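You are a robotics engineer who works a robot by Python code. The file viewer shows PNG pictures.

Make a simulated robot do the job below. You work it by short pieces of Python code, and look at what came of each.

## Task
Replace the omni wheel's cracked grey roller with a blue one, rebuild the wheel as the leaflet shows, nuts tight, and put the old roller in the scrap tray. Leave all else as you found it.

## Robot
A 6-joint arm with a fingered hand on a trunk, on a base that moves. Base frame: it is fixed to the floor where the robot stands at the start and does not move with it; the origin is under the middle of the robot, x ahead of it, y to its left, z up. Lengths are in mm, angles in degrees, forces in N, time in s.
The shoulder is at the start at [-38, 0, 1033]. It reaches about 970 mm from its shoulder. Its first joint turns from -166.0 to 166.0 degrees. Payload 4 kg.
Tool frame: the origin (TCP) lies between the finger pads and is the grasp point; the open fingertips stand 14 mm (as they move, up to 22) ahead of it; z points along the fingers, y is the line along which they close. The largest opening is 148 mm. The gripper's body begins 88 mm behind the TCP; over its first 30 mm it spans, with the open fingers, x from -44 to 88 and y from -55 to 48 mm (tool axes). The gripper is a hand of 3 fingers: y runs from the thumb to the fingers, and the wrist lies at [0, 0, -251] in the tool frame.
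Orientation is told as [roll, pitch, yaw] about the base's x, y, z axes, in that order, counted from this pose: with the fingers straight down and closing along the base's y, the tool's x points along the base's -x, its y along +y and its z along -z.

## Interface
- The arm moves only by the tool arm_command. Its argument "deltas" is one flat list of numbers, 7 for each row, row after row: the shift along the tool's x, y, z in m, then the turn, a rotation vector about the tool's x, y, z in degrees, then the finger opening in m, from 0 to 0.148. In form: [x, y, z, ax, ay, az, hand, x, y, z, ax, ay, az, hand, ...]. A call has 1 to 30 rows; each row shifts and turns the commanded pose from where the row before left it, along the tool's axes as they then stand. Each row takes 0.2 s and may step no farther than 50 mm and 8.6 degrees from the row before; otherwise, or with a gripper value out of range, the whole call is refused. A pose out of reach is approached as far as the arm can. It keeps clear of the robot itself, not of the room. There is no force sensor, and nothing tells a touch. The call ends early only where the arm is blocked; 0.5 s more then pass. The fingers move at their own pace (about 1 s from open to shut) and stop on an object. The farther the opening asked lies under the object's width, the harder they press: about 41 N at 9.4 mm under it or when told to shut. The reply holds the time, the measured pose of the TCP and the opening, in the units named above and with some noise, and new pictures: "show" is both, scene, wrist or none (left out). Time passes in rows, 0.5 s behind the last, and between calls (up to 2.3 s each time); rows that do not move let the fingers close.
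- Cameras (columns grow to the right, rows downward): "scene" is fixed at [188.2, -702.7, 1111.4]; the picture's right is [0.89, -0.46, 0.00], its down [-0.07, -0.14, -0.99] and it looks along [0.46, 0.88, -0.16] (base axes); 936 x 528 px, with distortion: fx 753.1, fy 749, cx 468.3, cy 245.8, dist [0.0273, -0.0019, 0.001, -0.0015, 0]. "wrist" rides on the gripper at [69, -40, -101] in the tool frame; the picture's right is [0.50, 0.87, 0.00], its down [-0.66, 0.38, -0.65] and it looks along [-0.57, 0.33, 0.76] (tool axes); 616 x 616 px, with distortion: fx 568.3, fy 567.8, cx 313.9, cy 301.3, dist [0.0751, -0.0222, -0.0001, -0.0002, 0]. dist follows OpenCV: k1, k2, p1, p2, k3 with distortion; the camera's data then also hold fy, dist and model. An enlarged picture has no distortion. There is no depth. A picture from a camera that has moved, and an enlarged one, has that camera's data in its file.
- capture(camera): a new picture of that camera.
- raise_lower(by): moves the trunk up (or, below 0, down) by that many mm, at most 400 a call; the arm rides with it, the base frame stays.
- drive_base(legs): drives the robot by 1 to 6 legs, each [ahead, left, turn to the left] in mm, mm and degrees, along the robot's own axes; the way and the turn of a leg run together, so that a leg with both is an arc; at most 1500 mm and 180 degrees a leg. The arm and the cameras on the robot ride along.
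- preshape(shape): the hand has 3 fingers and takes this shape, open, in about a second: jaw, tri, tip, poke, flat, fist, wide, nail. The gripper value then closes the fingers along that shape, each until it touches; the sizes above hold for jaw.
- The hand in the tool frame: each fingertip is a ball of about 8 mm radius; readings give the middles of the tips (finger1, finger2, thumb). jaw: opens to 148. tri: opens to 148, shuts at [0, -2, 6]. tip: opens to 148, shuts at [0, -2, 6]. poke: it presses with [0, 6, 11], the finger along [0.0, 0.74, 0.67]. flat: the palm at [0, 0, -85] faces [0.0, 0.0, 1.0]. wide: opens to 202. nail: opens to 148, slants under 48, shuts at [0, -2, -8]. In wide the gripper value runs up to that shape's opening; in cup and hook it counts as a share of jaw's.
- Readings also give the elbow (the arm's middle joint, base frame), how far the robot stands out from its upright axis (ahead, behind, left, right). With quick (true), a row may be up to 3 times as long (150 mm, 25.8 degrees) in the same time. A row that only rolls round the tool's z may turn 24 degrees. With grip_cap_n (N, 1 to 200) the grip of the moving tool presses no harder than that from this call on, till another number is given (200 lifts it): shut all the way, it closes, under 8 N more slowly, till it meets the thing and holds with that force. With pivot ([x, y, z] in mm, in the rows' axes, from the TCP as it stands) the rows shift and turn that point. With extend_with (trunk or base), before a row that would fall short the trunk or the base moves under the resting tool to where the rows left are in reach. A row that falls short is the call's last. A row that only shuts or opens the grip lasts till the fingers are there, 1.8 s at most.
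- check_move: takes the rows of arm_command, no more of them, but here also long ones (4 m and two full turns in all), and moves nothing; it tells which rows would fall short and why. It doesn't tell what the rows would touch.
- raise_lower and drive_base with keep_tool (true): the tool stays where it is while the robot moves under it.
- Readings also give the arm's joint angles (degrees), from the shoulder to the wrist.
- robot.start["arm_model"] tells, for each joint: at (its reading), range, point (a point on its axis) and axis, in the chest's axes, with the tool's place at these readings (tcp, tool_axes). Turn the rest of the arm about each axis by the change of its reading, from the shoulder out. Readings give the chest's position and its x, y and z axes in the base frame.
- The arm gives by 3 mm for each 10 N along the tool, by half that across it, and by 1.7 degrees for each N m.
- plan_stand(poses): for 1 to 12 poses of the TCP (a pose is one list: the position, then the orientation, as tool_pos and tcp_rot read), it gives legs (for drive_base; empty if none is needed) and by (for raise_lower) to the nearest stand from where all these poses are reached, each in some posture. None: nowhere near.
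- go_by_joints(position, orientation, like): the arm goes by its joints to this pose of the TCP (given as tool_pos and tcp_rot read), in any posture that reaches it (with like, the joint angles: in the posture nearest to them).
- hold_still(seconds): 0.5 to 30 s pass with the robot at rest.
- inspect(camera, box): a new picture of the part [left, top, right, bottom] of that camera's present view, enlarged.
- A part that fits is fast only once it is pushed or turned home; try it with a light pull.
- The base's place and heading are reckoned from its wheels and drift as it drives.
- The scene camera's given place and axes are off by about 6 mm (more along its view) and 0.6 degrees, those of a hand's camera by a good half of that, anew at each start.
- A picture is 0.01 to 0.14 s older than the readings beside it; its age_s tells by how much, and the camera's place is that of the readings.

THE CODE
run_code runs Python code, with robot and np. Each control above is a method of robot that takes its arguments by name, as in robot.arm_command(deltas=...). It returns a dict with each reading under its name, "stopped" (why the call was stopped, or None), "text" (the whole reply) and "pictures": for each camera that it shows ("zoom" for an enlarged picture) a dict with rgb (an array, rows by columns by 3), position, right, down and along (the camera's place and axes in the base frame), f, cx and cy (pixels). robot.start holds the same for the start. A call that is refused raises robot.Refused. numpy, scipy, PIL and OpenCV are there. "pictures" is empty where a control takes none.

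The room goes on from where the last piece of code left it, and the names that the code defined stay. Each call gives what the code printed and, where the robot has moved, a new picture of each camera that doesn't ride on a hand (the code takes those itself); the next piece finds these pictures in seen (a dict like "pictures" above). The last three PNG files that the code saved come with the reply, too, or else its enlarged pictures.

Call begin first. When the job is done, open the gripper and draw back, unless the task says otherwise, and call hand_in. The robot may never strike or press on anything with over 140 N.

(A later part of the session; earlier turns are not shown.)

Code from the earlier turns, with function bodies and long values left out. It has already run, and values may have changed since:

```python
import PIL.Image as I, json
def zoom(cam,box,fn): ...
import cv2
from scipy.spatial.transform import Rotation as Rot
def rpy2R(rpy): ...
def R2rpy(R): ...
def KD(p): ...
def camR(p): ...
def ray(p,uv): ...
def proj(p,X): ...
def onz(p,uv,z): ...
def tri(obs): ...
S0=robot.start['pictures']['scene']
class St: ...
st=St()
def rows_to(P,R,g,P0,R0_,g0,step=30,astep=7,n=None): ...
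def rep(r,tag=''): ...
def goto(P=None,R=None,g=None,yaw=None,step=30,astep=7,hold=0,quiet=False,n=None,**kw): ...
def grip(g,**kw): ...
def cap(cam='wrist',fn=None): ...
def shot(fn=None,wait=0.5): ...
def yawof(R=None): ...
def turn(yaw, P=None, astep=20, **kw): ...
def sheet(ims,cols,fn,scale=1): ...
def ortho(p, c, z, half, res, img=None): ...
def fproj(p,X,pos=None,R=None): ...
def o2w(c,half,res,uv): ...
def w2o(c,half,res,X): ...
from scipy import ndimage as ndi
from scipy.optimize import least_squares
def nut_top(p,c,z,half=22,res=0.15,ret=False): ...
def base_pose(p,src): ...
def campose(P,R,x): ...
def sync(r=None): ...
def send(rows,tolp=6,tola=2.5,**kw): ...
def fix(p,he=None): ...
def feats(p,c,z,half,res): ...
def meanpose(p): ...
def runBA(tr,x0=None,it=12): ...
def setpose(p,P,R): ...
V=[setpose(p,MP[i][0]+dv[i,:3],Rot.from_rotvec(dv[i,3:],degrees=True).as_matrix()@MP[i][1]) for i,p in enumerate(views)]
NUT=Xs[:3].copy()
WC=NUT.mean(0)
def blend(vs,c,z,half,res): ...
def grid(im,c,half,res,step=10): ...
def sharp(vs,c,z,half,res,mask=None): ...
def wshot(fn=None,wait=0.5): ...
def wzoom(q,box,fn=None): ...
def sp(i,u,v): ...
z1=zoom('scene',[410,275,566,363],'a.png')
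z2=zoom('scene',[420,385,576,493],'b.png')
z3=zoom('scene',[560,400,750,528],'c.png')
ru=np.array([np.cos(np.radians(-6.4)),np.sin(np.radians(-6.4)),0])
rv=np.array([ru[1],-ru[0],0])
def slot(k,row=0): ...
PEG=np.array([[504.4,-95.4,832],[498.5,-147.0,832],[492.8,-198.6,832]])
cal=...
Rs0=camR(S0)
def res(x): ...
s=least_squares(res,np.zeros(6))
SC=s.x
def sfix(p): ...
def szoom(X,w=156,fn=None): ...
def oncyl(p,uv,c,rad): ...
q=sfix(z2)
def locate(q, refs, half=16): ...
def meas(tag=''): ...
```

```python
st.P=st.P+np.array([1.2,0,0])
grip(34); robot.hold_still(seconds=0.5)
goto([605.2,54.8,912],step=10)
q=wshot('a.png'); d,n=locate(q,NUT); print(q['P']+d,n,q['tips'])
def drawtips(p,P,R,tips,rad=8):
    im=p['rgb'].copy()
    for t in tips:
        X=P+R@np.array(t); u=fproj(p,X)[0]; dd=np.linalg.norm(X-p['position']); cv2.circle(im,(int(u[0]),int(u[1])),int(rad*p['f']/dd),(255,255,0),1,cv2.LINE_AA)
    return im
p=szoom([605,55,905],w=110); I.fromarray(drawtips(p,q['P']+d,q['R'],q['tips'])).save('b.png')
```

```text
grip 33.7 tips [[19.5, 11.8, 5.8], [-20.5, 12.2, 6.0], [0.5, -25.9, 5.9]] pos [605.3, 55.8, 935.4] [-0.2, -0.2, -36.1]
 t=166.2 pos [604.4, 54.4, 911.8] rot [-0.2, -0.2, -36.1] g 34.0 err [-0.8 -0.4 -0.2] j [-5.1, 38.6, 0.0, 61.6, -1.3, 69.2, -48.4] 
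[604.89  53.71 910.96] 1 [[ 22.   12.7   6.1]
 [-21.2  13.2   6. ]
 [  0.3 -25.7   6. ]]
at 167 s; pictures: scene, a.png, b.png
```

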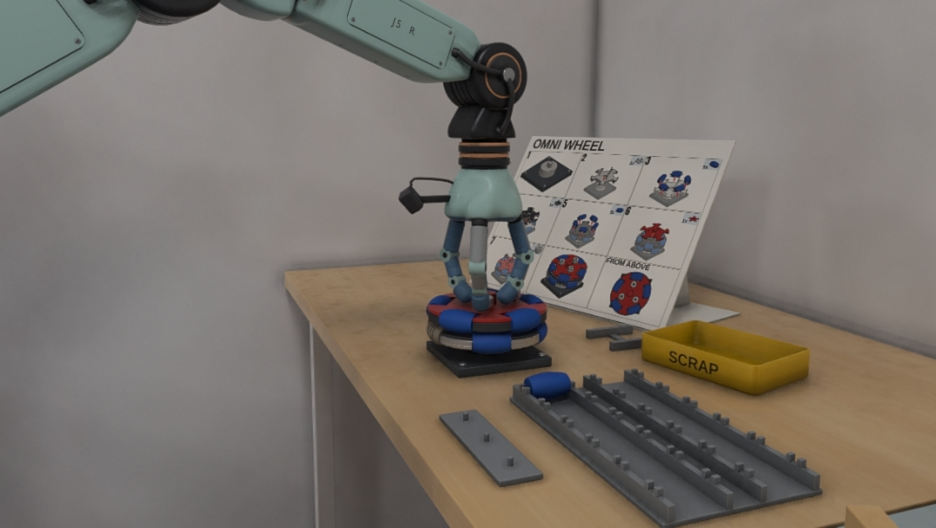

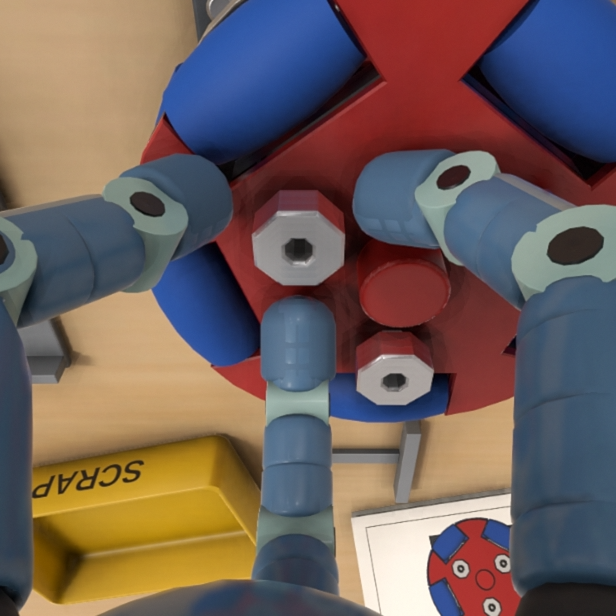

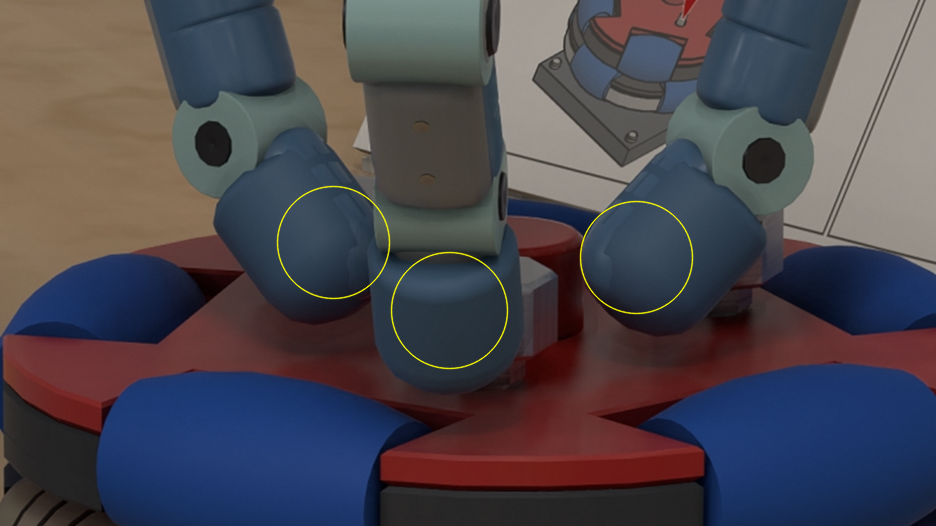

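```python
def nut_fit(p,c,z,half=16,res=0.1):
    o=ortho(p,c,z,half,res).astype(float)
    mn=o.min(2);mx=o.max(2); m=(mn>100)&((mx-mn)<0.2*mx)
    m=ndi.binary_closing(m,iterations=3); m=ndi.binary_fill_holes(m); m=ndi.binary_opening(m,iterations=5)
    l,n=ndi.label(m)
    if n==0: return None
    ar=ndi.sum(m,l,range(1,n+1)); m=l==np.argmax(ar)+1
    cy,cx=ndi.center_of_mass(m); yy,xx=np.nonzero(m); w=-(yy-cy)-1j*(xx-cx)
    a=np.degrees(np.angle((w**8).sum()))/8
    return o2w(c,half,res,(cx,cy)),a%45,m.sum()*res*res
print('before',nut_fit(q,NUT[1],904.9))
goto([605.4,55.6,909],quiet=True); turn(-52)
q=wshot(); print('before',nut_fit(q,NUT[1],904.9),q['P'])
r=grip(0,grip_cap_n=40)
q=wshot('a.png'); print(q['P'],q['tips'],st.last['grip_width'])
p=szoom([605,55,905],w=110,fn='b.png')
r=turn(-20,astep=8); rep(r); print(r['fingertips'])
q=wshot('c.png'); print(q['P'],nut_fit(q,NUT[1],904.9))
```

```text
before (array([606.27,  55.16]), np.float64(16.674146953633052), np.float64(401.07000000000005))
before (array([605.69,  54.37]), np.float64(16.690440039820626), np.float64(405.45000000000005)) [605.43  53.88 908.7 ]
grip 18.7 tips [[13.4, 9.2, 5.3], [-13.1, 8.0, 4.3], [-0.7, -15.2, 6.0]] pos [605.5, 54.7, 908.5] [-0.3, -0.3, -51.8]
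[606.05  54.93 908.27] [[ 13.4   9.2   5.3]
 [-13.1   8.    4.3]
 [ -0.7 -15.2   6. ]] 18.7
 t=171.8 pos [605.8, 54.9, 908.7] rot [-0.3, -0.1, -19.9] g 18.6 err [ 0.4 -0.7 -0.3] j [-5.3, 38.9, 0.0, 61.5, -1.4, 69.1, -64.4] 
[[9.9, 8.9, 4.0], [-11.6, 7.7, 4.0], [-0.7, -13.0, 4.5]]
[606.53  55.11 908.69] (array([606.77,  54.14]), np.float64(15.2911298960609), np.float64(208.9))
at 172 s; pictures: scene, a.png, b.png, c.png
```

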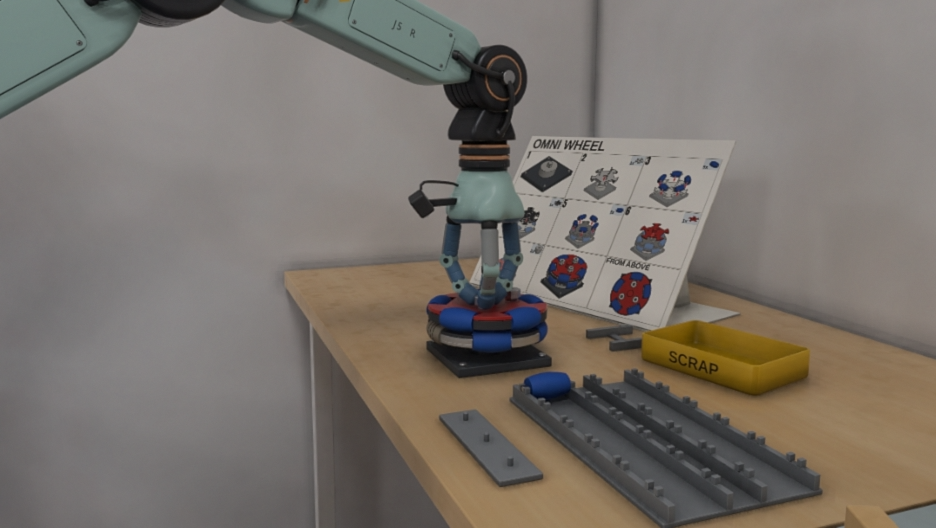

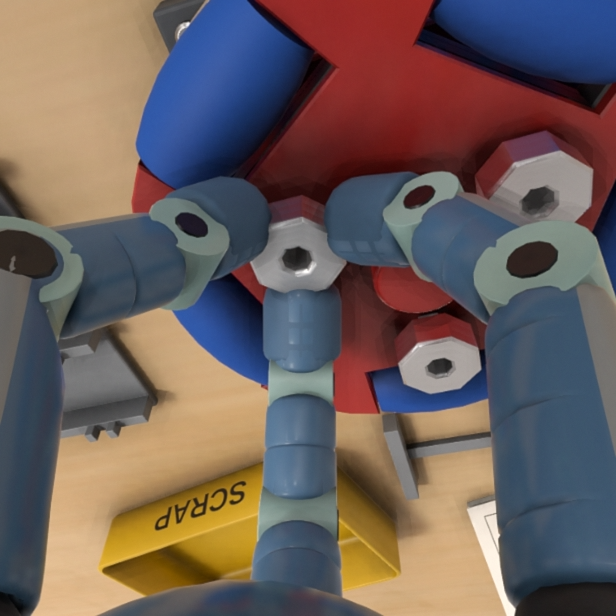

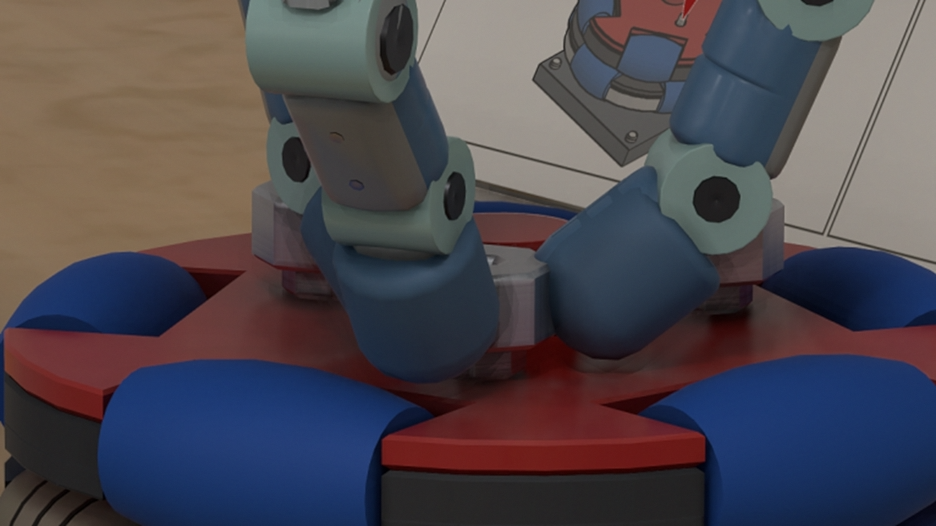

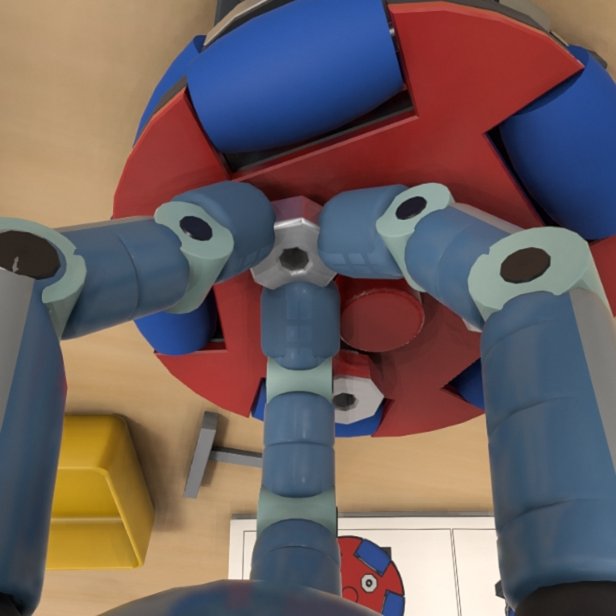

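```python
p=szoom([605,55,905],w=110,fn='a.png')
grip(32)
q=wshot('c.png'); print(q['P'],nut_fit(q,NUT[1],904.9),q['tips'])
p=szoom([605,55,905],w=110,fn='b.png')
```

```text
grip 32.7 tips [[21.0, 12.1, 5.9], [-19.5, 12.2, 6.7], [0.5, -23.1, 5.2]] pos [603.9, 54.6, 909.6] [-0.1, -0.1, -20.0]
[604.21  54.78 909.15] (array([605.12,  53.92]), np.float64(44.8603228583135), np.float64(407.55)) [[ 21.   12.1   5.9]
 [-19.5  12.2   6.7]
 [  0.5 -23.1   5.2]]
at 175 s; pictures: scene, a.png, c.png, b.png
```

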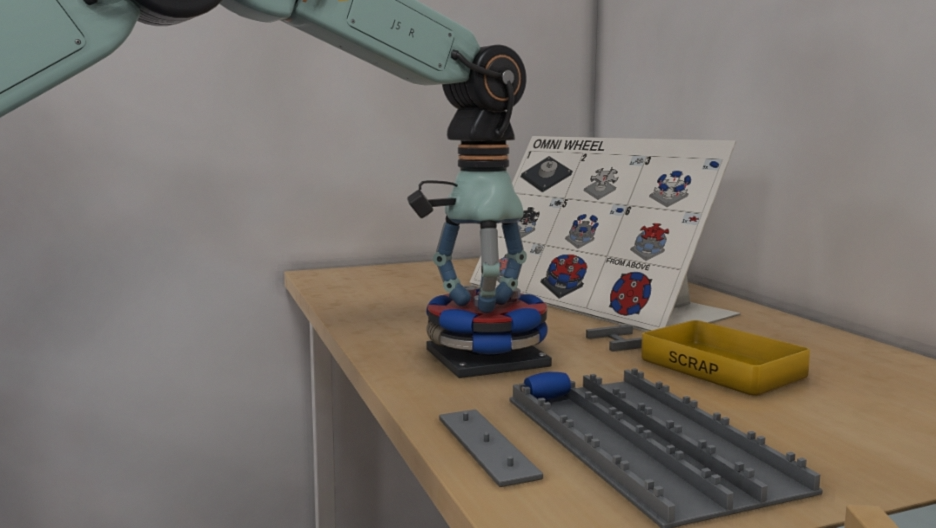

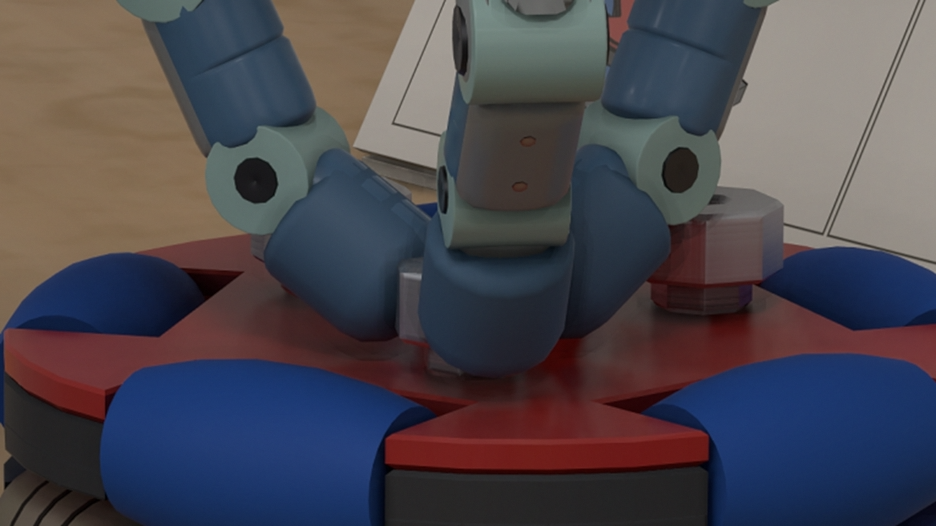

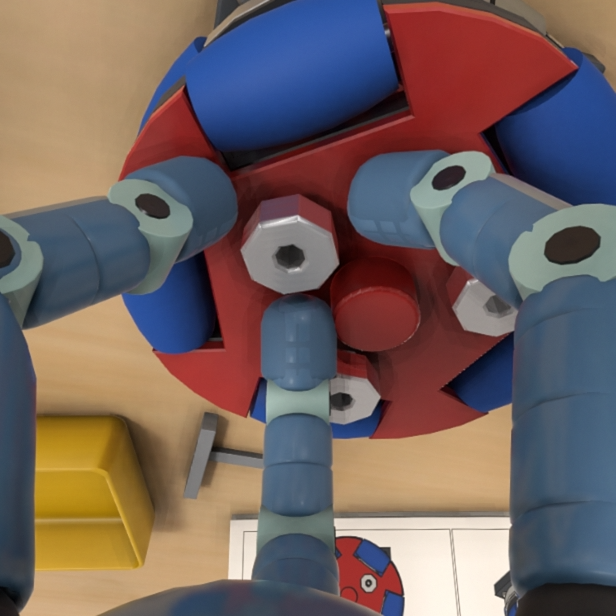

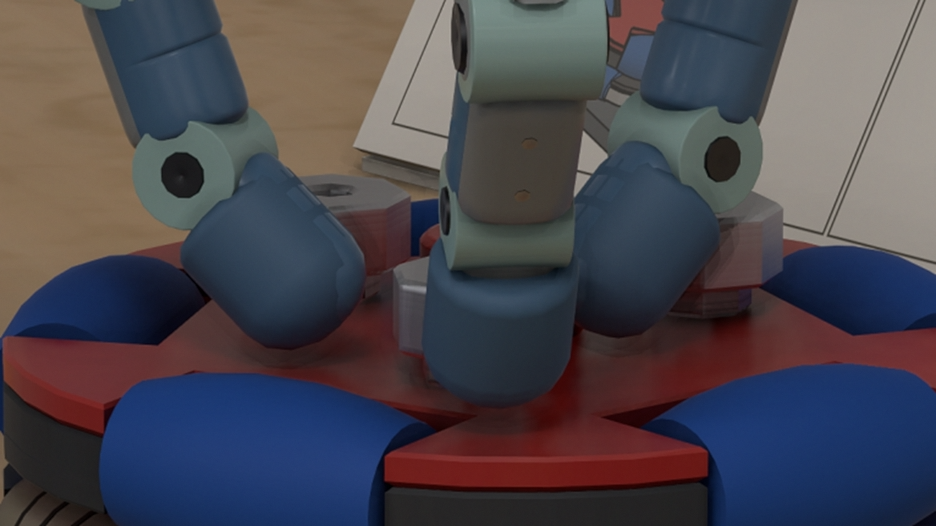

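```python
def stroke(y0,y1,force,gopen=31,look=False):
    turn(y0,astep=16)
    r=send([[0]*6+[0]],grip_cap_n=force); w=r['grip_width']; tp=r['fingertips']
    r=turn(y1,astep=11); 
    if look: szoom([605,55,905],w=110,fn='a.png'); wshot('b.png')
    w2=r['grip_width']; tp2=r['fingertips']; z=r['tool_pos'][2]
    send([[0]*6+[gopen/1000]])
    return w,w2,np.round(np.hypot(*np.array(tp2).T[:2]),1),np.array(tp2)[:,2],z
goto([605.4,55.2,908.3],quiet=True)
for i in range(3):
    print(stroke(-52,-20,10,look=(i==2))); q=wshot(); print(q['P'],nut_fit(q,NUT[1],904.9))
```

```text
(19.2, 19.4, array([16.1, 17.9, 17. ]), array([5. , 5.1, 6.6]), 907.9)
[605.21  54.86 907.29] (array([605.05,  53.56]), np.float64(31.877689529576212), np.float64(404.12000000000006))
(19.0, 20.1, array([16.6, 18.1, 16.8]), array([5.5, 5.9, 5.9]), 907.9)
[604.01  55.33 908.01] (array([604.73,  54.98]), np.float64(16.744102077019924), np.float64(409.0))
(18.4, 19.2, array([16.7, 17.9, 17.6]), array([6.2, 5.1, 6.3]), 907.9)
[604.85  55.25 907.91] (array([606.01,  54.41]), np.float64(1.501604258002204), np.float64(409.88000000000005))
at 190 s; pictures: scene, a.png, b.png
```

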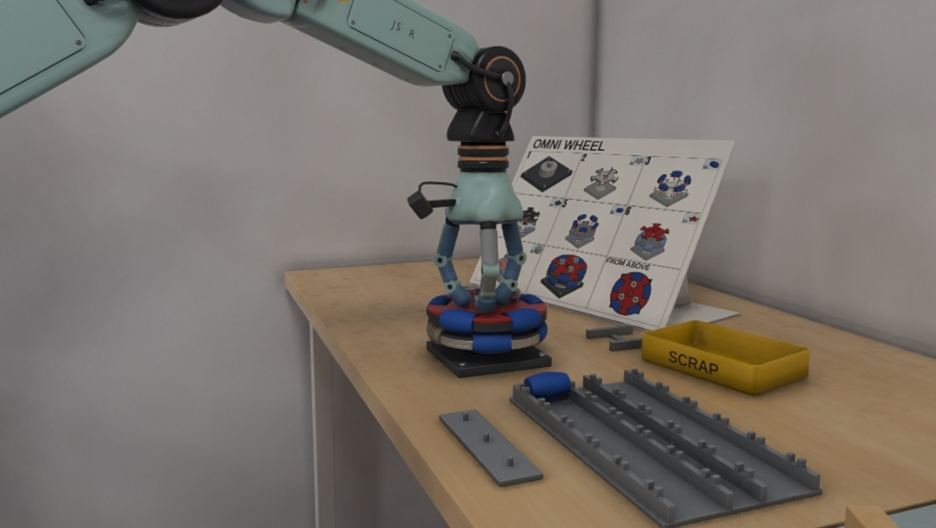

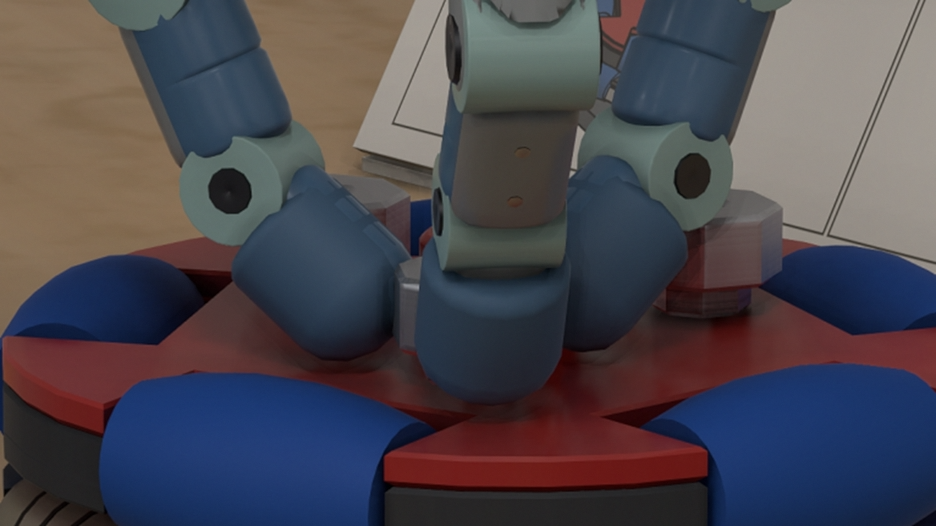

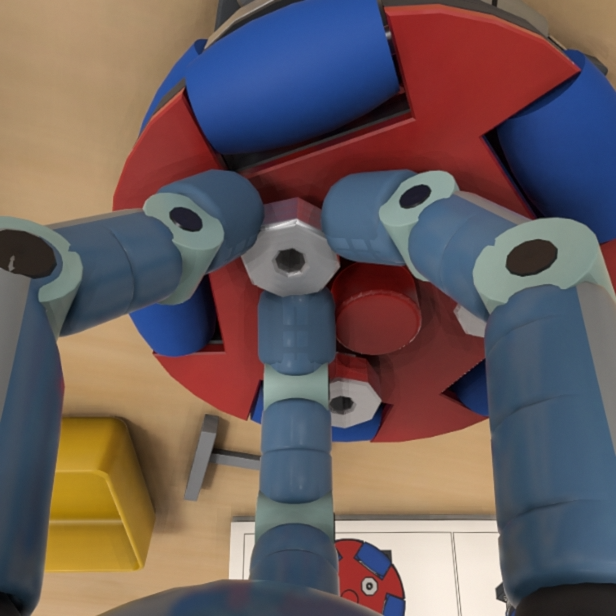

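```python
tot={0:0,1:120,2:0}; lastang=1.5
def strokes(k,n,y0,y1,force,z,gopen=31,lastang=None,dz=0):
    out=[]
    for i in range(n):
        s=stroke(y0,y1,force,gopen); q=wshot(); f=nut_fit(q,NUT[k],z)
        exp=(y1-y0)*0.93
        d=None
        if lastang is not None and f is not None:
            d=(f[1]-lastang-exp+22.5)%45-22.5+exp
            tot[k]+=d
        lastang=f[1] if f is not None else None
        print(i,'w',s[0],s[1],s[2],'P',q['P'],'nut',f[0]-NUT[k][:2],'ang %.1f area %.0f'%(f[1],f[2]),'d',None if d is None else round(d,1),'tot %.0f'%tot[k])
        if dz: goto(st.P+[0,0,dz],quiet=True)
    return lastang
lastang=strokes(1,8,-52,-20,10,905.5,lastang=lastang)
goto(st.P+[0,0,40],quiet=True)
p=szoom([605,55,905],w=110,fn='a.png'); q=wshot('b.png')
```

```text
0 w 20.8 21.3 [15.3 16.5 17.4] P [604.68  56.43 906.2 ] nut [-0.81 -0.22] ang 33.8 area 399 d 32.3 tot 152
1 w 20.7 20.1 [15.4 17.9 18.2] P [604.68  56.27 906.94] nut [-0.02  0.2 ] ang 18.7 area 400 d 29.9 tot 182
2 w 17.9 18.0 [16.6 17.2 17.1] P [604.09  55.21 908.43] nut [-0.14 -0.54] ang 2.8 area 404 d 29.1 tot 211
3 w 20.2 19.1 [15.9 17.4 16.6] P [604.14  54.32 908.13] nut [ 0.3  -0.82] ang 33.9 area 406 d 31.1 tot 242
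4 w 17.0 15.7 [16.4 16.1 16.8] P [606.1   55.38 906.98] nut [0.31 0.07] ang 17.7 area 398 d 28.8 tot 271
5 w 19.9 19.9 [17.  16.1 16.9] P [605.93  55.53 906.77] nut [0.39 0.1 ] ang 2.1 area 400 d 29.4 tot 301
6 w 19.0 19.7 [17.3 16.7 16.3] P [605.53  54.75 906.81] nut [-0.26 -0.39] ang 33.4 area 399 d 31.3 tot 332
7 w 18.8 18.8 [16.9 16.9 16.7] P [604.77  54.66 908.62] nut [0.25 0.04] ang 17.2 area 410 d 28.8 tot 361
at 229 s; pictures: scene, a.png, b.png
```

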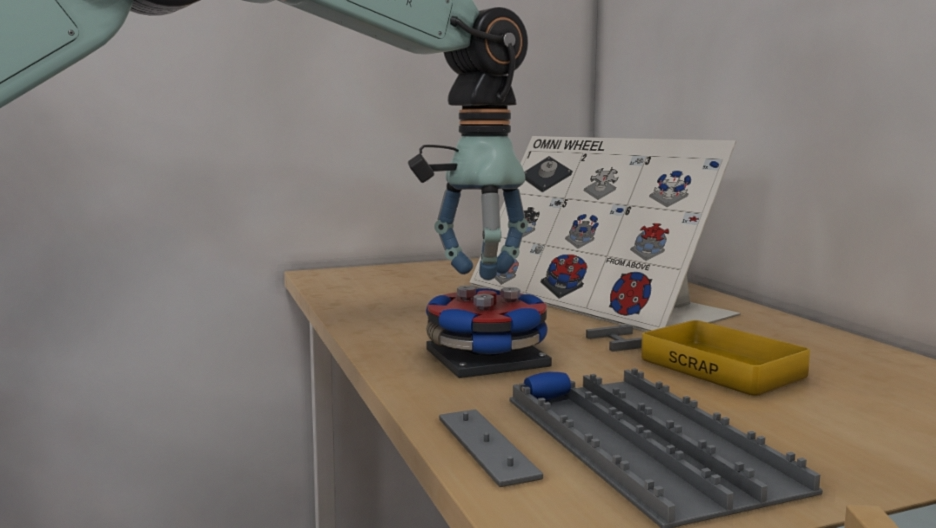

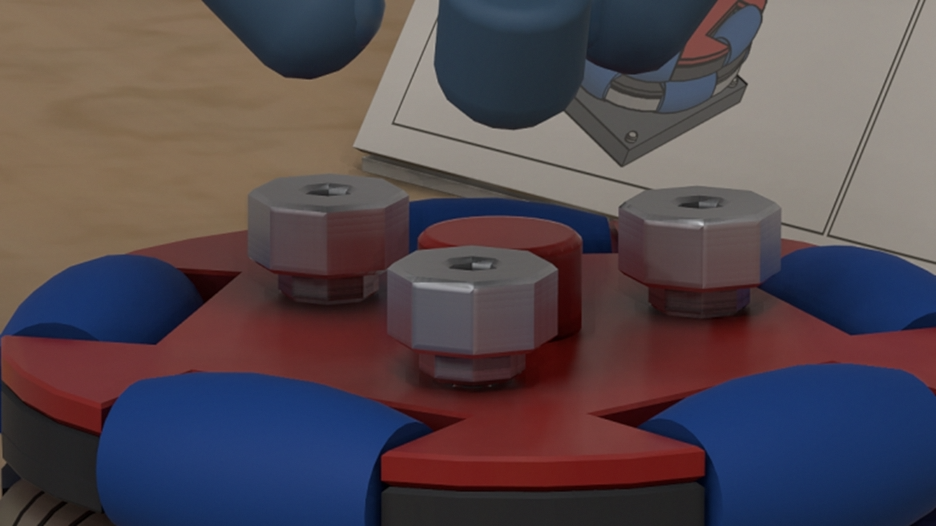

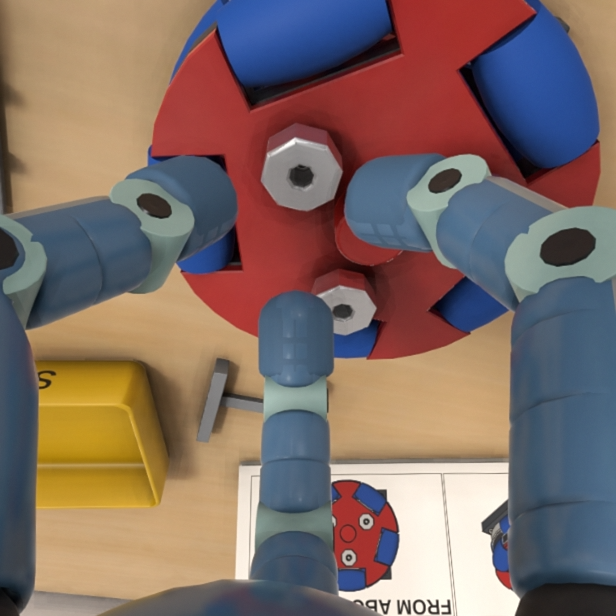

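```python
def nutrise(fn=None):
    p=zoom('scene',[410,275,566,363],'t.png'); g=cv2.cvtColor(p['rgb'],cv2.COLOR_RGB2GRAY).astype(np.float32); g0=cv2.cvtColor(z1['rgb'],cv2.COLOR_RGB2GRAY).astype(np.float32); out=[]
    for (u,v,a,b) in [(604,82,30,8),(442,129,30,9),(342,72,30,8),(400,268,30,20),(600,268,30,20)]:
        T=g0[v-b:v+b,u-a:u+a]; S=g[v-b-45:v+b+12,u-a-15:u+a+15]; m=cv2.matchTemplate(cv2.resize(S,None,fx=4,fy=4,interpolation=cv2.INTER_CUBIC),cv2.resize(T,None,fx=4,fy=4,interpolation=cv2.INTER_CUBIC),cv2.TM_CCOEFF_NORMED)
        _,mx,_,l=cv2.minMaxLoc(m); out.append((round((l[0]/4-15)/5.1,2),round((45-l[1]/4)/4.95,2),round(mx,2)))
    print('A,B,C,plate (right,up,score):',out); return p
p=nutrise()
sheet([z1['rgb'][40:300,250:700],p['rgb'][40:300,250:700]],2,'a.png',2)
```

```text
A,B,C,plate (right,up,score): [(-0.34, 0.0, 0.85), (-0.05, 0.86, 0.92), (-0.39, -0.05, 0.91), (0.15, -0.05, 0.98), (0.1, 0.0, 1.0)]
at 229 s; pictures: t.png, a.png
```

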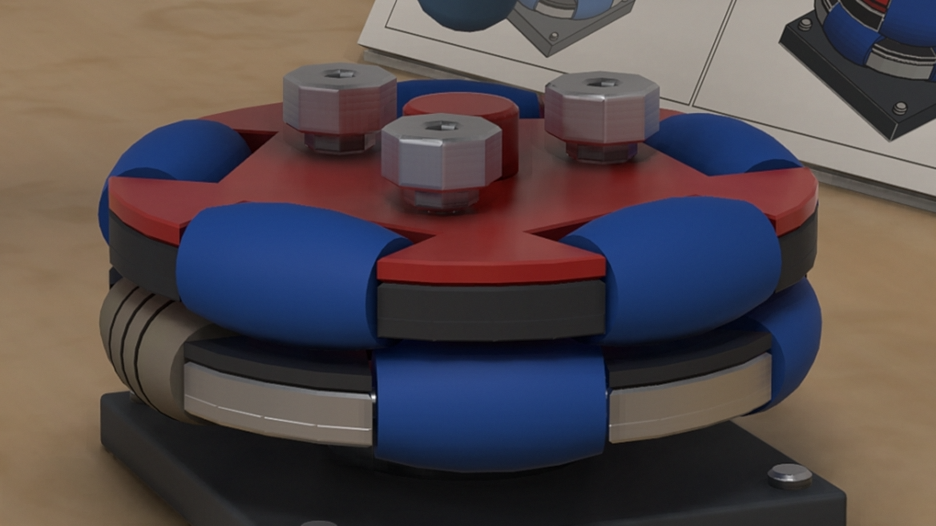

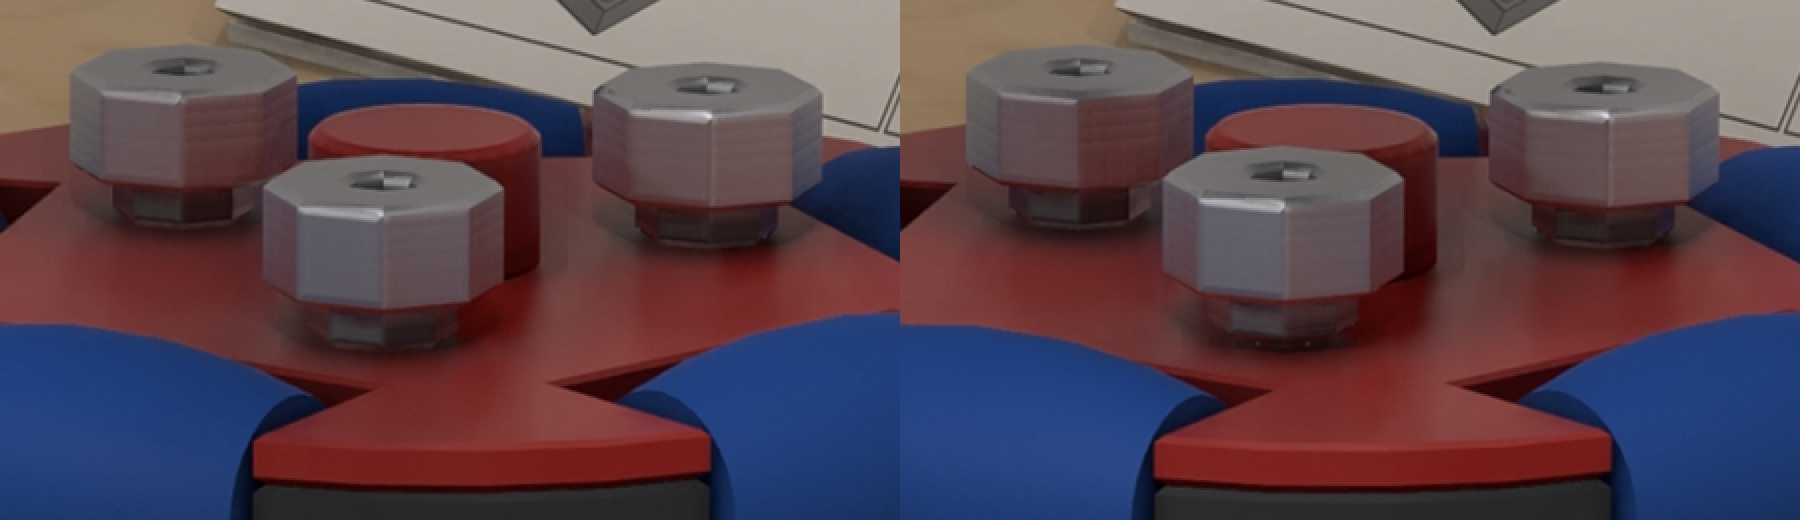

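```python
def sample(img,uv):
    uv=uv.astype(np.float32); return cv2.remap(img,uv[...,0],uv[...,1],cv2.INTER_LINEAR,borderMode=cv2.BORDER_CONSTANT,borderValue=np.nan)
def find_edges(q,F,X,N,rng_=2.0,thr=0.1,st_=0.05,w=5):
    # F: float picture, high inside. X: points, N: outward normals. Gives pixel of the strongest fall along N
    s=np.arange(-rng_,rng_+1e-6,st_); P=X[:,None]+s[None,:,None]*N[:,None]
    uv=fproj(q,P.reshape(-1,3)).reshape(len(X),len(s),2); pr=sample(F,uv); ok=~np.isnan(pr).any(1); pr=np.nan_to_num(pr)
    g=-ndi.gaussian_filter1d(pr,w*0.6,axis=1,order=1,mode='nearest'); k=g.argmax(1); ok&=(k>2)&(k<len(s)-3)
    kk=np.clip(k,1,len(s)-2); i=np.arange(len(X)); a,b,c=g[i,kk-1],g[i,kk],g[i,kk+1]; off=s[kk]+st_*0.5*(a-c)/np.minimum(a-2*b+c,-1e-9)
    m=int(0.7/st_); step=pr[i,np.clip(k-m,0,len(s)-1)]-pr[i,np.clip(k+m,0,len(s)-1)]; ok&=step>thr
    return fproj(q,X+off[:,None]*N),ok,off
def redness(rgb):
    f=rgb.astype(np.float32); return (f[...,0]-np.maximum(f[...,1],f[...,2])*1.3)/120
def rot2(a): a=np.radians(a); return np.array([[np.cos(a),-np.sin(a),0],[np.sin(a),np.cos(a),0],[0,0,1]])
def plate_model(rin=45.9,hw=23.0,ro=72.7):
    X=[];N=[]
    for k in range(5):
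        x=[];n=[]
        for t in np.linspace(-20,20,11): x.append([rin,t,0]);n.append([1,0,0])
        for sg in (1,-1):
            for t in np.linspace(rin+2.5,66,8): x.append([t,sg*hw,0]);n.append([0,-sg,0])
        for a in np.linspace(21,51,11): u=rot2(a)[:,0]; x.append(u*ro);n.append(u)
        X.append(np.array(x)@rot2(72*k).T);N.append(np.array(n,float)@rot2(72*k).T)
    return np.vstack(X),np.vstack(N)
def fit_model(q,F,Xm,Nm,c,ang,free='xyza',prior=(1.5,1.5,1.0,2.),thr=0.15,occl=True,ranges=(2.5,1.0),fn=None):
    x=np.zeros(4); sig=np.array([p if ch in free else 1e-4 for ch,p in zip('xyza',prior)]); c=np.array(c,float)
    W=lambda x:(Xm@rot2(ang+x[3]).T+c+x[:3],Nm@rot2(ang+x[3]).T)
    for rg in ranges:
        X,N=W(x); uv,ok,off=find_edges(q,F,X,N,rg,thr)
        if occl: ok&=((q['position']-X)*N).sum(1)<0
        if ok.sum()<8: return None
        t=fproj(q,X+np.cross(N,[0,0,1.])*0.5)-fproj(q,X); n2=np.c_[t[:,1],-t[:,0]]; n2/=np.linalg.norm(n2,axis=1)[:,None]; sc=np.linalg.norm(X-q['position'],axis=1)/q['f']
        rs=lambda x:(((fproj(q,W(x)[0])-uv)*n2).sum(1)*sc)[ok]
        s=least_squares(lambda x:np.r_[rs(x)/0.15,x/sig],x,loss='soft_l1'); x=s.x
    if fn:
        im=q['rgb'].copy(); sc_=2 if im.shape[1]<700 else 1; im=cv2.resize(im,None,fx=sc_,fy=sc_,interpolation=cv2.INTER_CUBIC)
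        for u,o in zip(fproj(q,W(x)[0]),ok): cv2.circle(im,(int((u[0]+.5)*sc_),int((u[1]+.5)*sc_)),1,(0,255,0) if o else (255,255,0),-1)
        I.fromarray(im).save(fn)
    return c+x[:3],ang+x[3],int(ok.sum()),float(np.median(np.abs(rs(x))))
RM=plate_model()
for i in range(0,14,2): print(fit_model(V[i],redness(V[i]['rgb']),*RM,[WC[0],WC[1],889.4],-6.2))
offs=[]
for i in range(14):
    X=RM[0]@rot2(-6.2).T+[WC[0],WC[1],889.4];N=RM[1]@rot2(-6.2).T; uv,ok,off=find_edges(V[i],redness(V[i]['rgb']),X,N,1.5,0.15); ok&=((V[i]['position']-X)*N).sum(1)<0; offs.append(np.where(ok,off,np.nan).reshape(5,-1))
print(np.nanmedian(np.vstack(offs),0))
print(fit_model(q,redness(q['rgb']),*RM,[WC[0],WC[1],889.4],-6.2,fn='a.png'))
```

```text
(array([624.02,  80.67, 890.05]), np.float64(-5.9778452816836545), 81, 0.12282772280900181)
(array([623.95,  80.46, 889.71]), np.float64(-6.227585102029567), 94, 0.1827331432247597)
(array([624.22,  80.47, 890.23]), np.float64(-6.549737883588861), 77, 0.14755671552103122)
(array([624.17,  80.33, 889.82]), np.float64(-6.17179138407329), 78, 0.18059389747008311)
(array([623.68,  80.52, 890.23]), np.float64(-6.164691600626227), 85, 0.16568819890604136)
(array([624.04,  80.34, 890.  ]), np.float64(-6.208418030206148), 88, 0.1466611035073324)
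(array([623.95,  80.43, 890.21]), np.float64(-6.039330552259175), 87, 0.17292975097196062)
[ 0.21  0.19  0.2   0.23  0.24  0.23  0.14  0.14  0.17  0.06  0.21  0.05  0.13  0.57  0.99  1.11  1.05  1.12  1.13  0.03  0.18  0.58  1.03  1.1   1.04  1.14
  1.13 -0.12  0.17  0.61  0.51  0.52  0.7   0.52  0.5   0.64  0.17 -0.09]
(array([623.22,  80.35, 890.45]), np.float64(-5.916143251665001), 68, 0.18347157886763793)
at 229 s; pictures: a.png
```

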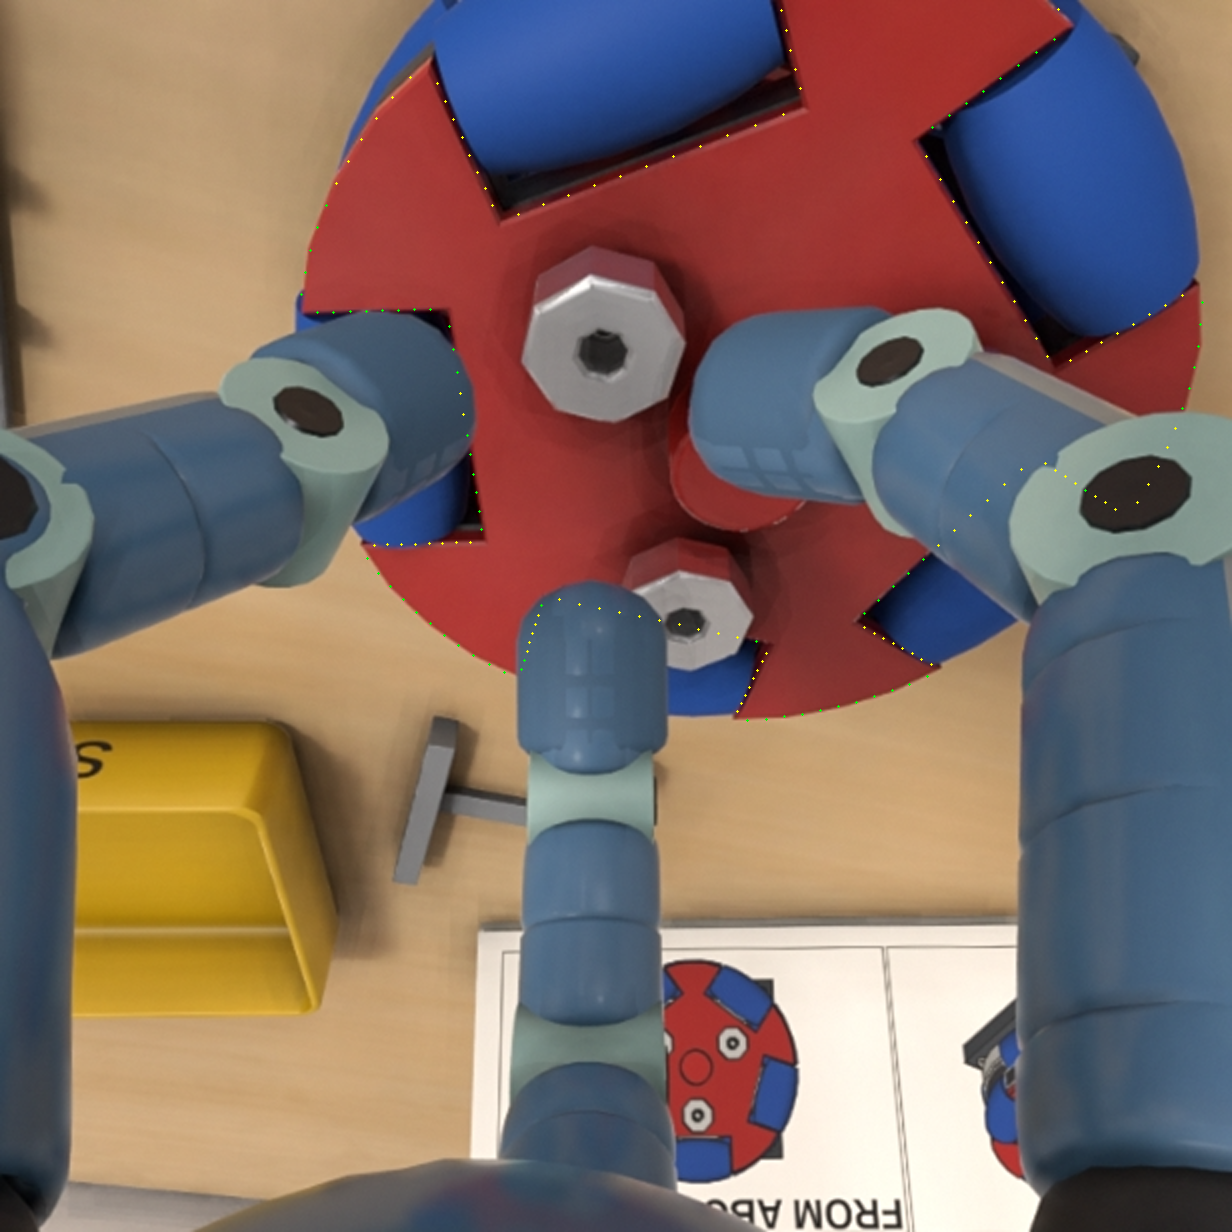

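```python
mo=np.nanmedian(np.vstack(offs),0); keep=np.ones(38,bool); keep[13:19]=False; keep[21:27]=False
RM=((RM[0]+np.tile(mo,5)[:,None]*RM[1])[np.tile(keep,5)],RM[1][np.tile(keep,5)])
print([np.round(fit_model(V[i],redness(V[i]['rgb']),*RM,[WC[0],WC[1],889.4],-6.2)[0],2) for i in range(0,14,3)])
WCp=np.array([WC[0],WC[1],889.4]); WA=-6.2
def shifted(q,d):
    q=dict(q); q['position']=q['position']+d; q['P']=q['P']+d; return q
def red_loc(q,fn=None):
    # re-express the picture so that the red plate sits at its nominal place
    f=fit_model(q,redness(q['rgb']),*RM,WCp,WA,prior=(0.8,0.8,0.6,0.7),fn=fn)
    if f is None: return q,WA,None
    return shifted(q,WCp-f[0]),f[1],f
def studxy(k,ang): return WCp+32*rot2(ang+[0,-120,120][k])[:,0]
def nut_state(q,k,z):
    q,a,f=red_loc(q); s=studxy(k,a); nf=nut_fit(q,s,z)
    if nf is None: return q,None
    o=q['position']; v=np.r_[nf[0],z]-o; t=((s[:2]-o[:2])@v[:2])/(v[:2]@v[:2]); X=o+t*v
    return q,dict(h=X[2]-904.9,side=np.linalg.norm(X[:2]-s[:2]),ang=(nf[1]-(a-WA))%45,area=nf[2],wa=a,s=s)
def strokes(k,n,y0,y1,force,h,gopen=31,lastang=None,zoff=3.4,sign=1,stop=None):
    for i in range(n):
        s=stroke(y0,y1,force,gopen); q,ns=nut_state(wshot(),k,904.9+h)
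        exp=(y1-y0)*0.93; d=None
        if lastang is not None: d=(ns['ang']-lastang-exp+22.5)%45-22.5+exp; tot[k]+=d
        lastang=ns['ang']; e=q['P']-np.r_[ns['s'][:2],904.9+h+zoff]
        print(i,'w',s[1],s[2],'hand err',e,'h %.2f side %.2f area %.0f wa %.1f'%(ns['h'],ns['side'],ns['area'],ns['wa']),'d',None if d is None else round(d,1),'tot %.0f'%tot[k])
        if abs(ns['h']-h)<1.2: h=0.7*h+0.3*ns['h']
        if np.linalg.norm(e)>0.7 and np.linalg.norm(e)<3.5: goto(st.P-0.6*e,quiet=True)
        if ns['side']>1.5 or abs(ns['h']-h)>2 or (stop and stop(d,ns)): print('stop'); break
    return lastang,h
goto([605.2,55.0,909.2],quiet=True,step=15)
q,ns=nut_state(wshot(),1,905.9); print(q['P'],ns)
lastang,h=strokes(1,14,-53,-19,10,1.0,lastang=ns['ang'])
```

```text
[array([624.05,  80.59, 889.46]), array([624.17,  80.54, 889.34]), array([624.06,  80.66, 889.59]), array([624.1 ,  80.5 , 889.32]), array([624.1 ,  80.56, 889.41])]
[606.24  55.27 908.14] {'h': np.float64(1.0758723105057015), 'side': np.float64(0.04913263953437038), 'ang': np.float64(16.9474690658882), 'area': np.float64(401.12000000000006), 'wa': np.float64(-5.6881928744357015), 's': array([605.43,  54.63, 889.4 ])}
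0 w 15.9 [16.9 17.7 17. ] hand err [ 0.15  0.45 -1.21] h 1.36 side 0.07 area 404 wa -5.0 d 31.7 tot 392
1 w 19.0 [15.8 18.  15.7] hand err [-0.82  0.   -0.18] h 1.51 side 0.07 area 404 wa -5.4 d 32.1 tot 425
2 w 17.3 [16.8 16.4 17.9] hand err [-0.33  1.3   0.62] h 1.52 side 0.22 area 400 wa -4.6 d 33.6 tot 458
3 w 19.2 [17.9 16.2 16.5] hand err [ 0.35 -0.91 -1.41] h 1.56 side 0.05 area 404 wa -4.7 d 32.1 tot 490
4 w 19.2 [17.1 17.8 15.6] hand err [-0.85  0.39 -0.02] h 1.68 side 0.00 area 401 wa -4.9 d 31.0 tot 521
5 w 18.8 [16.  16.5 17. ] hand err [ 0.3  -0.33  0.03] h 1.88 side 0.02 area 400 wa -4.7 d 34.2 tot 555
6 w 19.2 [17.6 17.6 16.4] hand err [ 0.76 -1.1   0.11] h 1.90 side 0.02 area 401 wa -5.4 d 33.0 tot 588
7 w 19.1 [17.7 16.7 16.6] hand err [ 0.51 -0.56 -1.24] h 2.06 side 0.08 area 401 wa -5.4 d 32.2 tot 621
8 w 19.5 [17.8 16.9 16.1] hand err [0.68 0.72 1.32] h 2.03 side 0.08 area 400 wa -4.9 d 32.0 tot 653
9 w 19.6 [16.3 17.2 16.8] hand err [-0.11 -0.38 -0.74] h 2.28 side 0.02 area 398 wa -4.9 d 32.8 tot 685
10 w 19.1 [16.2 16.2 15.8] hand err [-0.43  0.07 -0.47] h 2.12 side 0.05 area 401 wa -5.4 d 33.7 tot 719
11 w 20.1 [16.6 16.8 15.3] hand err [-0.17  0.19 -0.61] h 2.16 side 0.05 area 401 wa -5.3 d 33.1 tot 752
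12 w 19.3 [16.3 17.7 15.6] hand err [ 0.03  0.86 -0.45] h 2.29 side 0.07 area 402 wa -5.4 d 31.9 tot 784
13 w 17.4 [16.3 17.5 15.5] hand err [-0.78  0.6   0.35] h 2.33 side 0.13 area 403 wa -5.4 d 30.9 tot 815
at 308 s; pictures: scene
```

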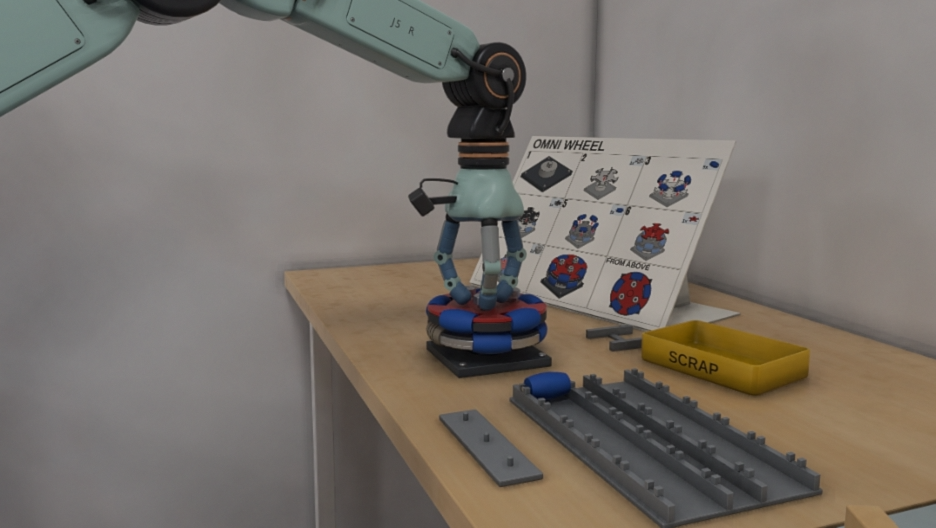

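```python
def stop_free(k): return lambda d,ns: ns['side']>0.4 or ns['h']<tot[k]/360-0.45
lastang,h=strokes(1,20,-54,-18,10,2.3,lastang=lastang,stop=stop_free(1))
p=szoom([605,55,905],w=110,fn='a.png'); q=wshot('b.png')
```

```text
0 w 18.4 [17.7 17.2 15.3] hand err [ 0.84 -0.49 -0.27] h 2.59 side 0.07 area 401 wa -5.5 d 35.2 tot 850
1 w 20.2 [18.  18.  16.8] hand err [ 0.23 -0.91 -0.55] h 2.71 side 0.11 area 398 wa -5.6 d 35.0 tot 885
2 w 17.1 [16.5 17.7 16. ] hand err [-0.83  0.19 -0.56] h 2.91 side 0.01 area 401 wa -5.5 d 33.1 tot 918
3 w 18.7 [17.8 16.6 16.2] hand err [-0.29 -0.57 -0.63] h 2.70 side 0.07 area 400 wa -5.5 d 30.2 tot 948
4 w 19.5 [18.2 16.5 17.2] hand err [ 0.85  0.35 -0.39] h 2.87 side 0.06 area 403 wa -5.5 d 33.3 tot 982
5 w 19.1 [16.7 17.4 17.3] hand err [-0.33  0.1   0.89] h 2.87 side 0.10 area 401 wa -5.3 d 34.1 tot 1016
6 w 18.5 [16.6 17.2 17.3] hand err [-0.42 -0.26 -0.42] h 3.08 side 0.06 area 403 wa -5.3 d 35.3 tot 1051
7 w 17.0 [18.1 17.3 16.3] hand err [ 0.79 -0.42 -0.88] h 3.31 side 0.08 area 404 wa -5.6 d 31.9 tot 1083
8 w 21.1 [15.9 17.9 17.5] hand err [0.09 1.09 0.89] h 3.31 side 0.06 area 398 wa -5.1 d 32.8 tot 1116
9 w 19.8 [16.1 17.5 15.6] hand err [-1.14  0.29 -1.35] h 3.31 side 0.03 area 402 wa -5.0 d 30.6 tot 1147
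10 w 17.3 [17.7 17.1 17.3] hand err [ 0.23 -0.34 -0.02] h 3.43 side 0.01 area 400 wa -4.9 d 34.6 tot 1181
11 w 17.4 [17.8 17.8 16.4] hand err [ 0.59 -0.8   0.42] h 3.72 side 0.01 area 403 wa -5.0 d 35.0 tot 1216
12 w 19.6 [16.5 18.5 16.9] hand err [-0.13  0.3  -0.72] h 3.62 side 0.09 area 401 wa -4.8 d 32.3 tot 1248
13 w 20.3 [16.1 17.1 17.4] hand err [-0.04  0.32  0.75] h 3.95 side 0.02 area 399 wa -4.8 d 33.7 tot 1282
14 w 20.6 [16.9 17.3 17.4] hand err [ 0.14  0.64 -0.67] h 3.77 side 0.10 area 403 wa -4.6 d 34.8 tot 1317
15 w 19.4 [17.1 17.2 16.2] hand err [-0.01 -0.24  0.79] h 3.93 side 0.00 area 402 wa -5.1 d 34.3 tot 1351
16 w 19.7 [17.5 17.3 17.2] hand err [-0.07  0.44 -0.43] h 4.14 side 0.03 area 401 wa -5.3 d 35.3 tot 1387
17 w 19.2 [17.5 17.1 16.7] hand err [ 0.09  0.05 -0.65] h 4.06 side 0.08 area 402 wa -4.7 d 33.5 tot 1420
18 w 18.3 [16.8 17.5 16.9] hand err [-0.39  0.07 -1.41] h 3.88 side 0.32 area 402 wa -4.9 d 39.2 tot 1459
19 w 20.3 [17.4 16.2 17. ] hand err [ 0.43 -0.65 -0.31] h 4.27 side 0.12 area 401 wa -5.0 d 34.2 tot 1493
at 425 s; pictures: scene, a.png, b.png
```

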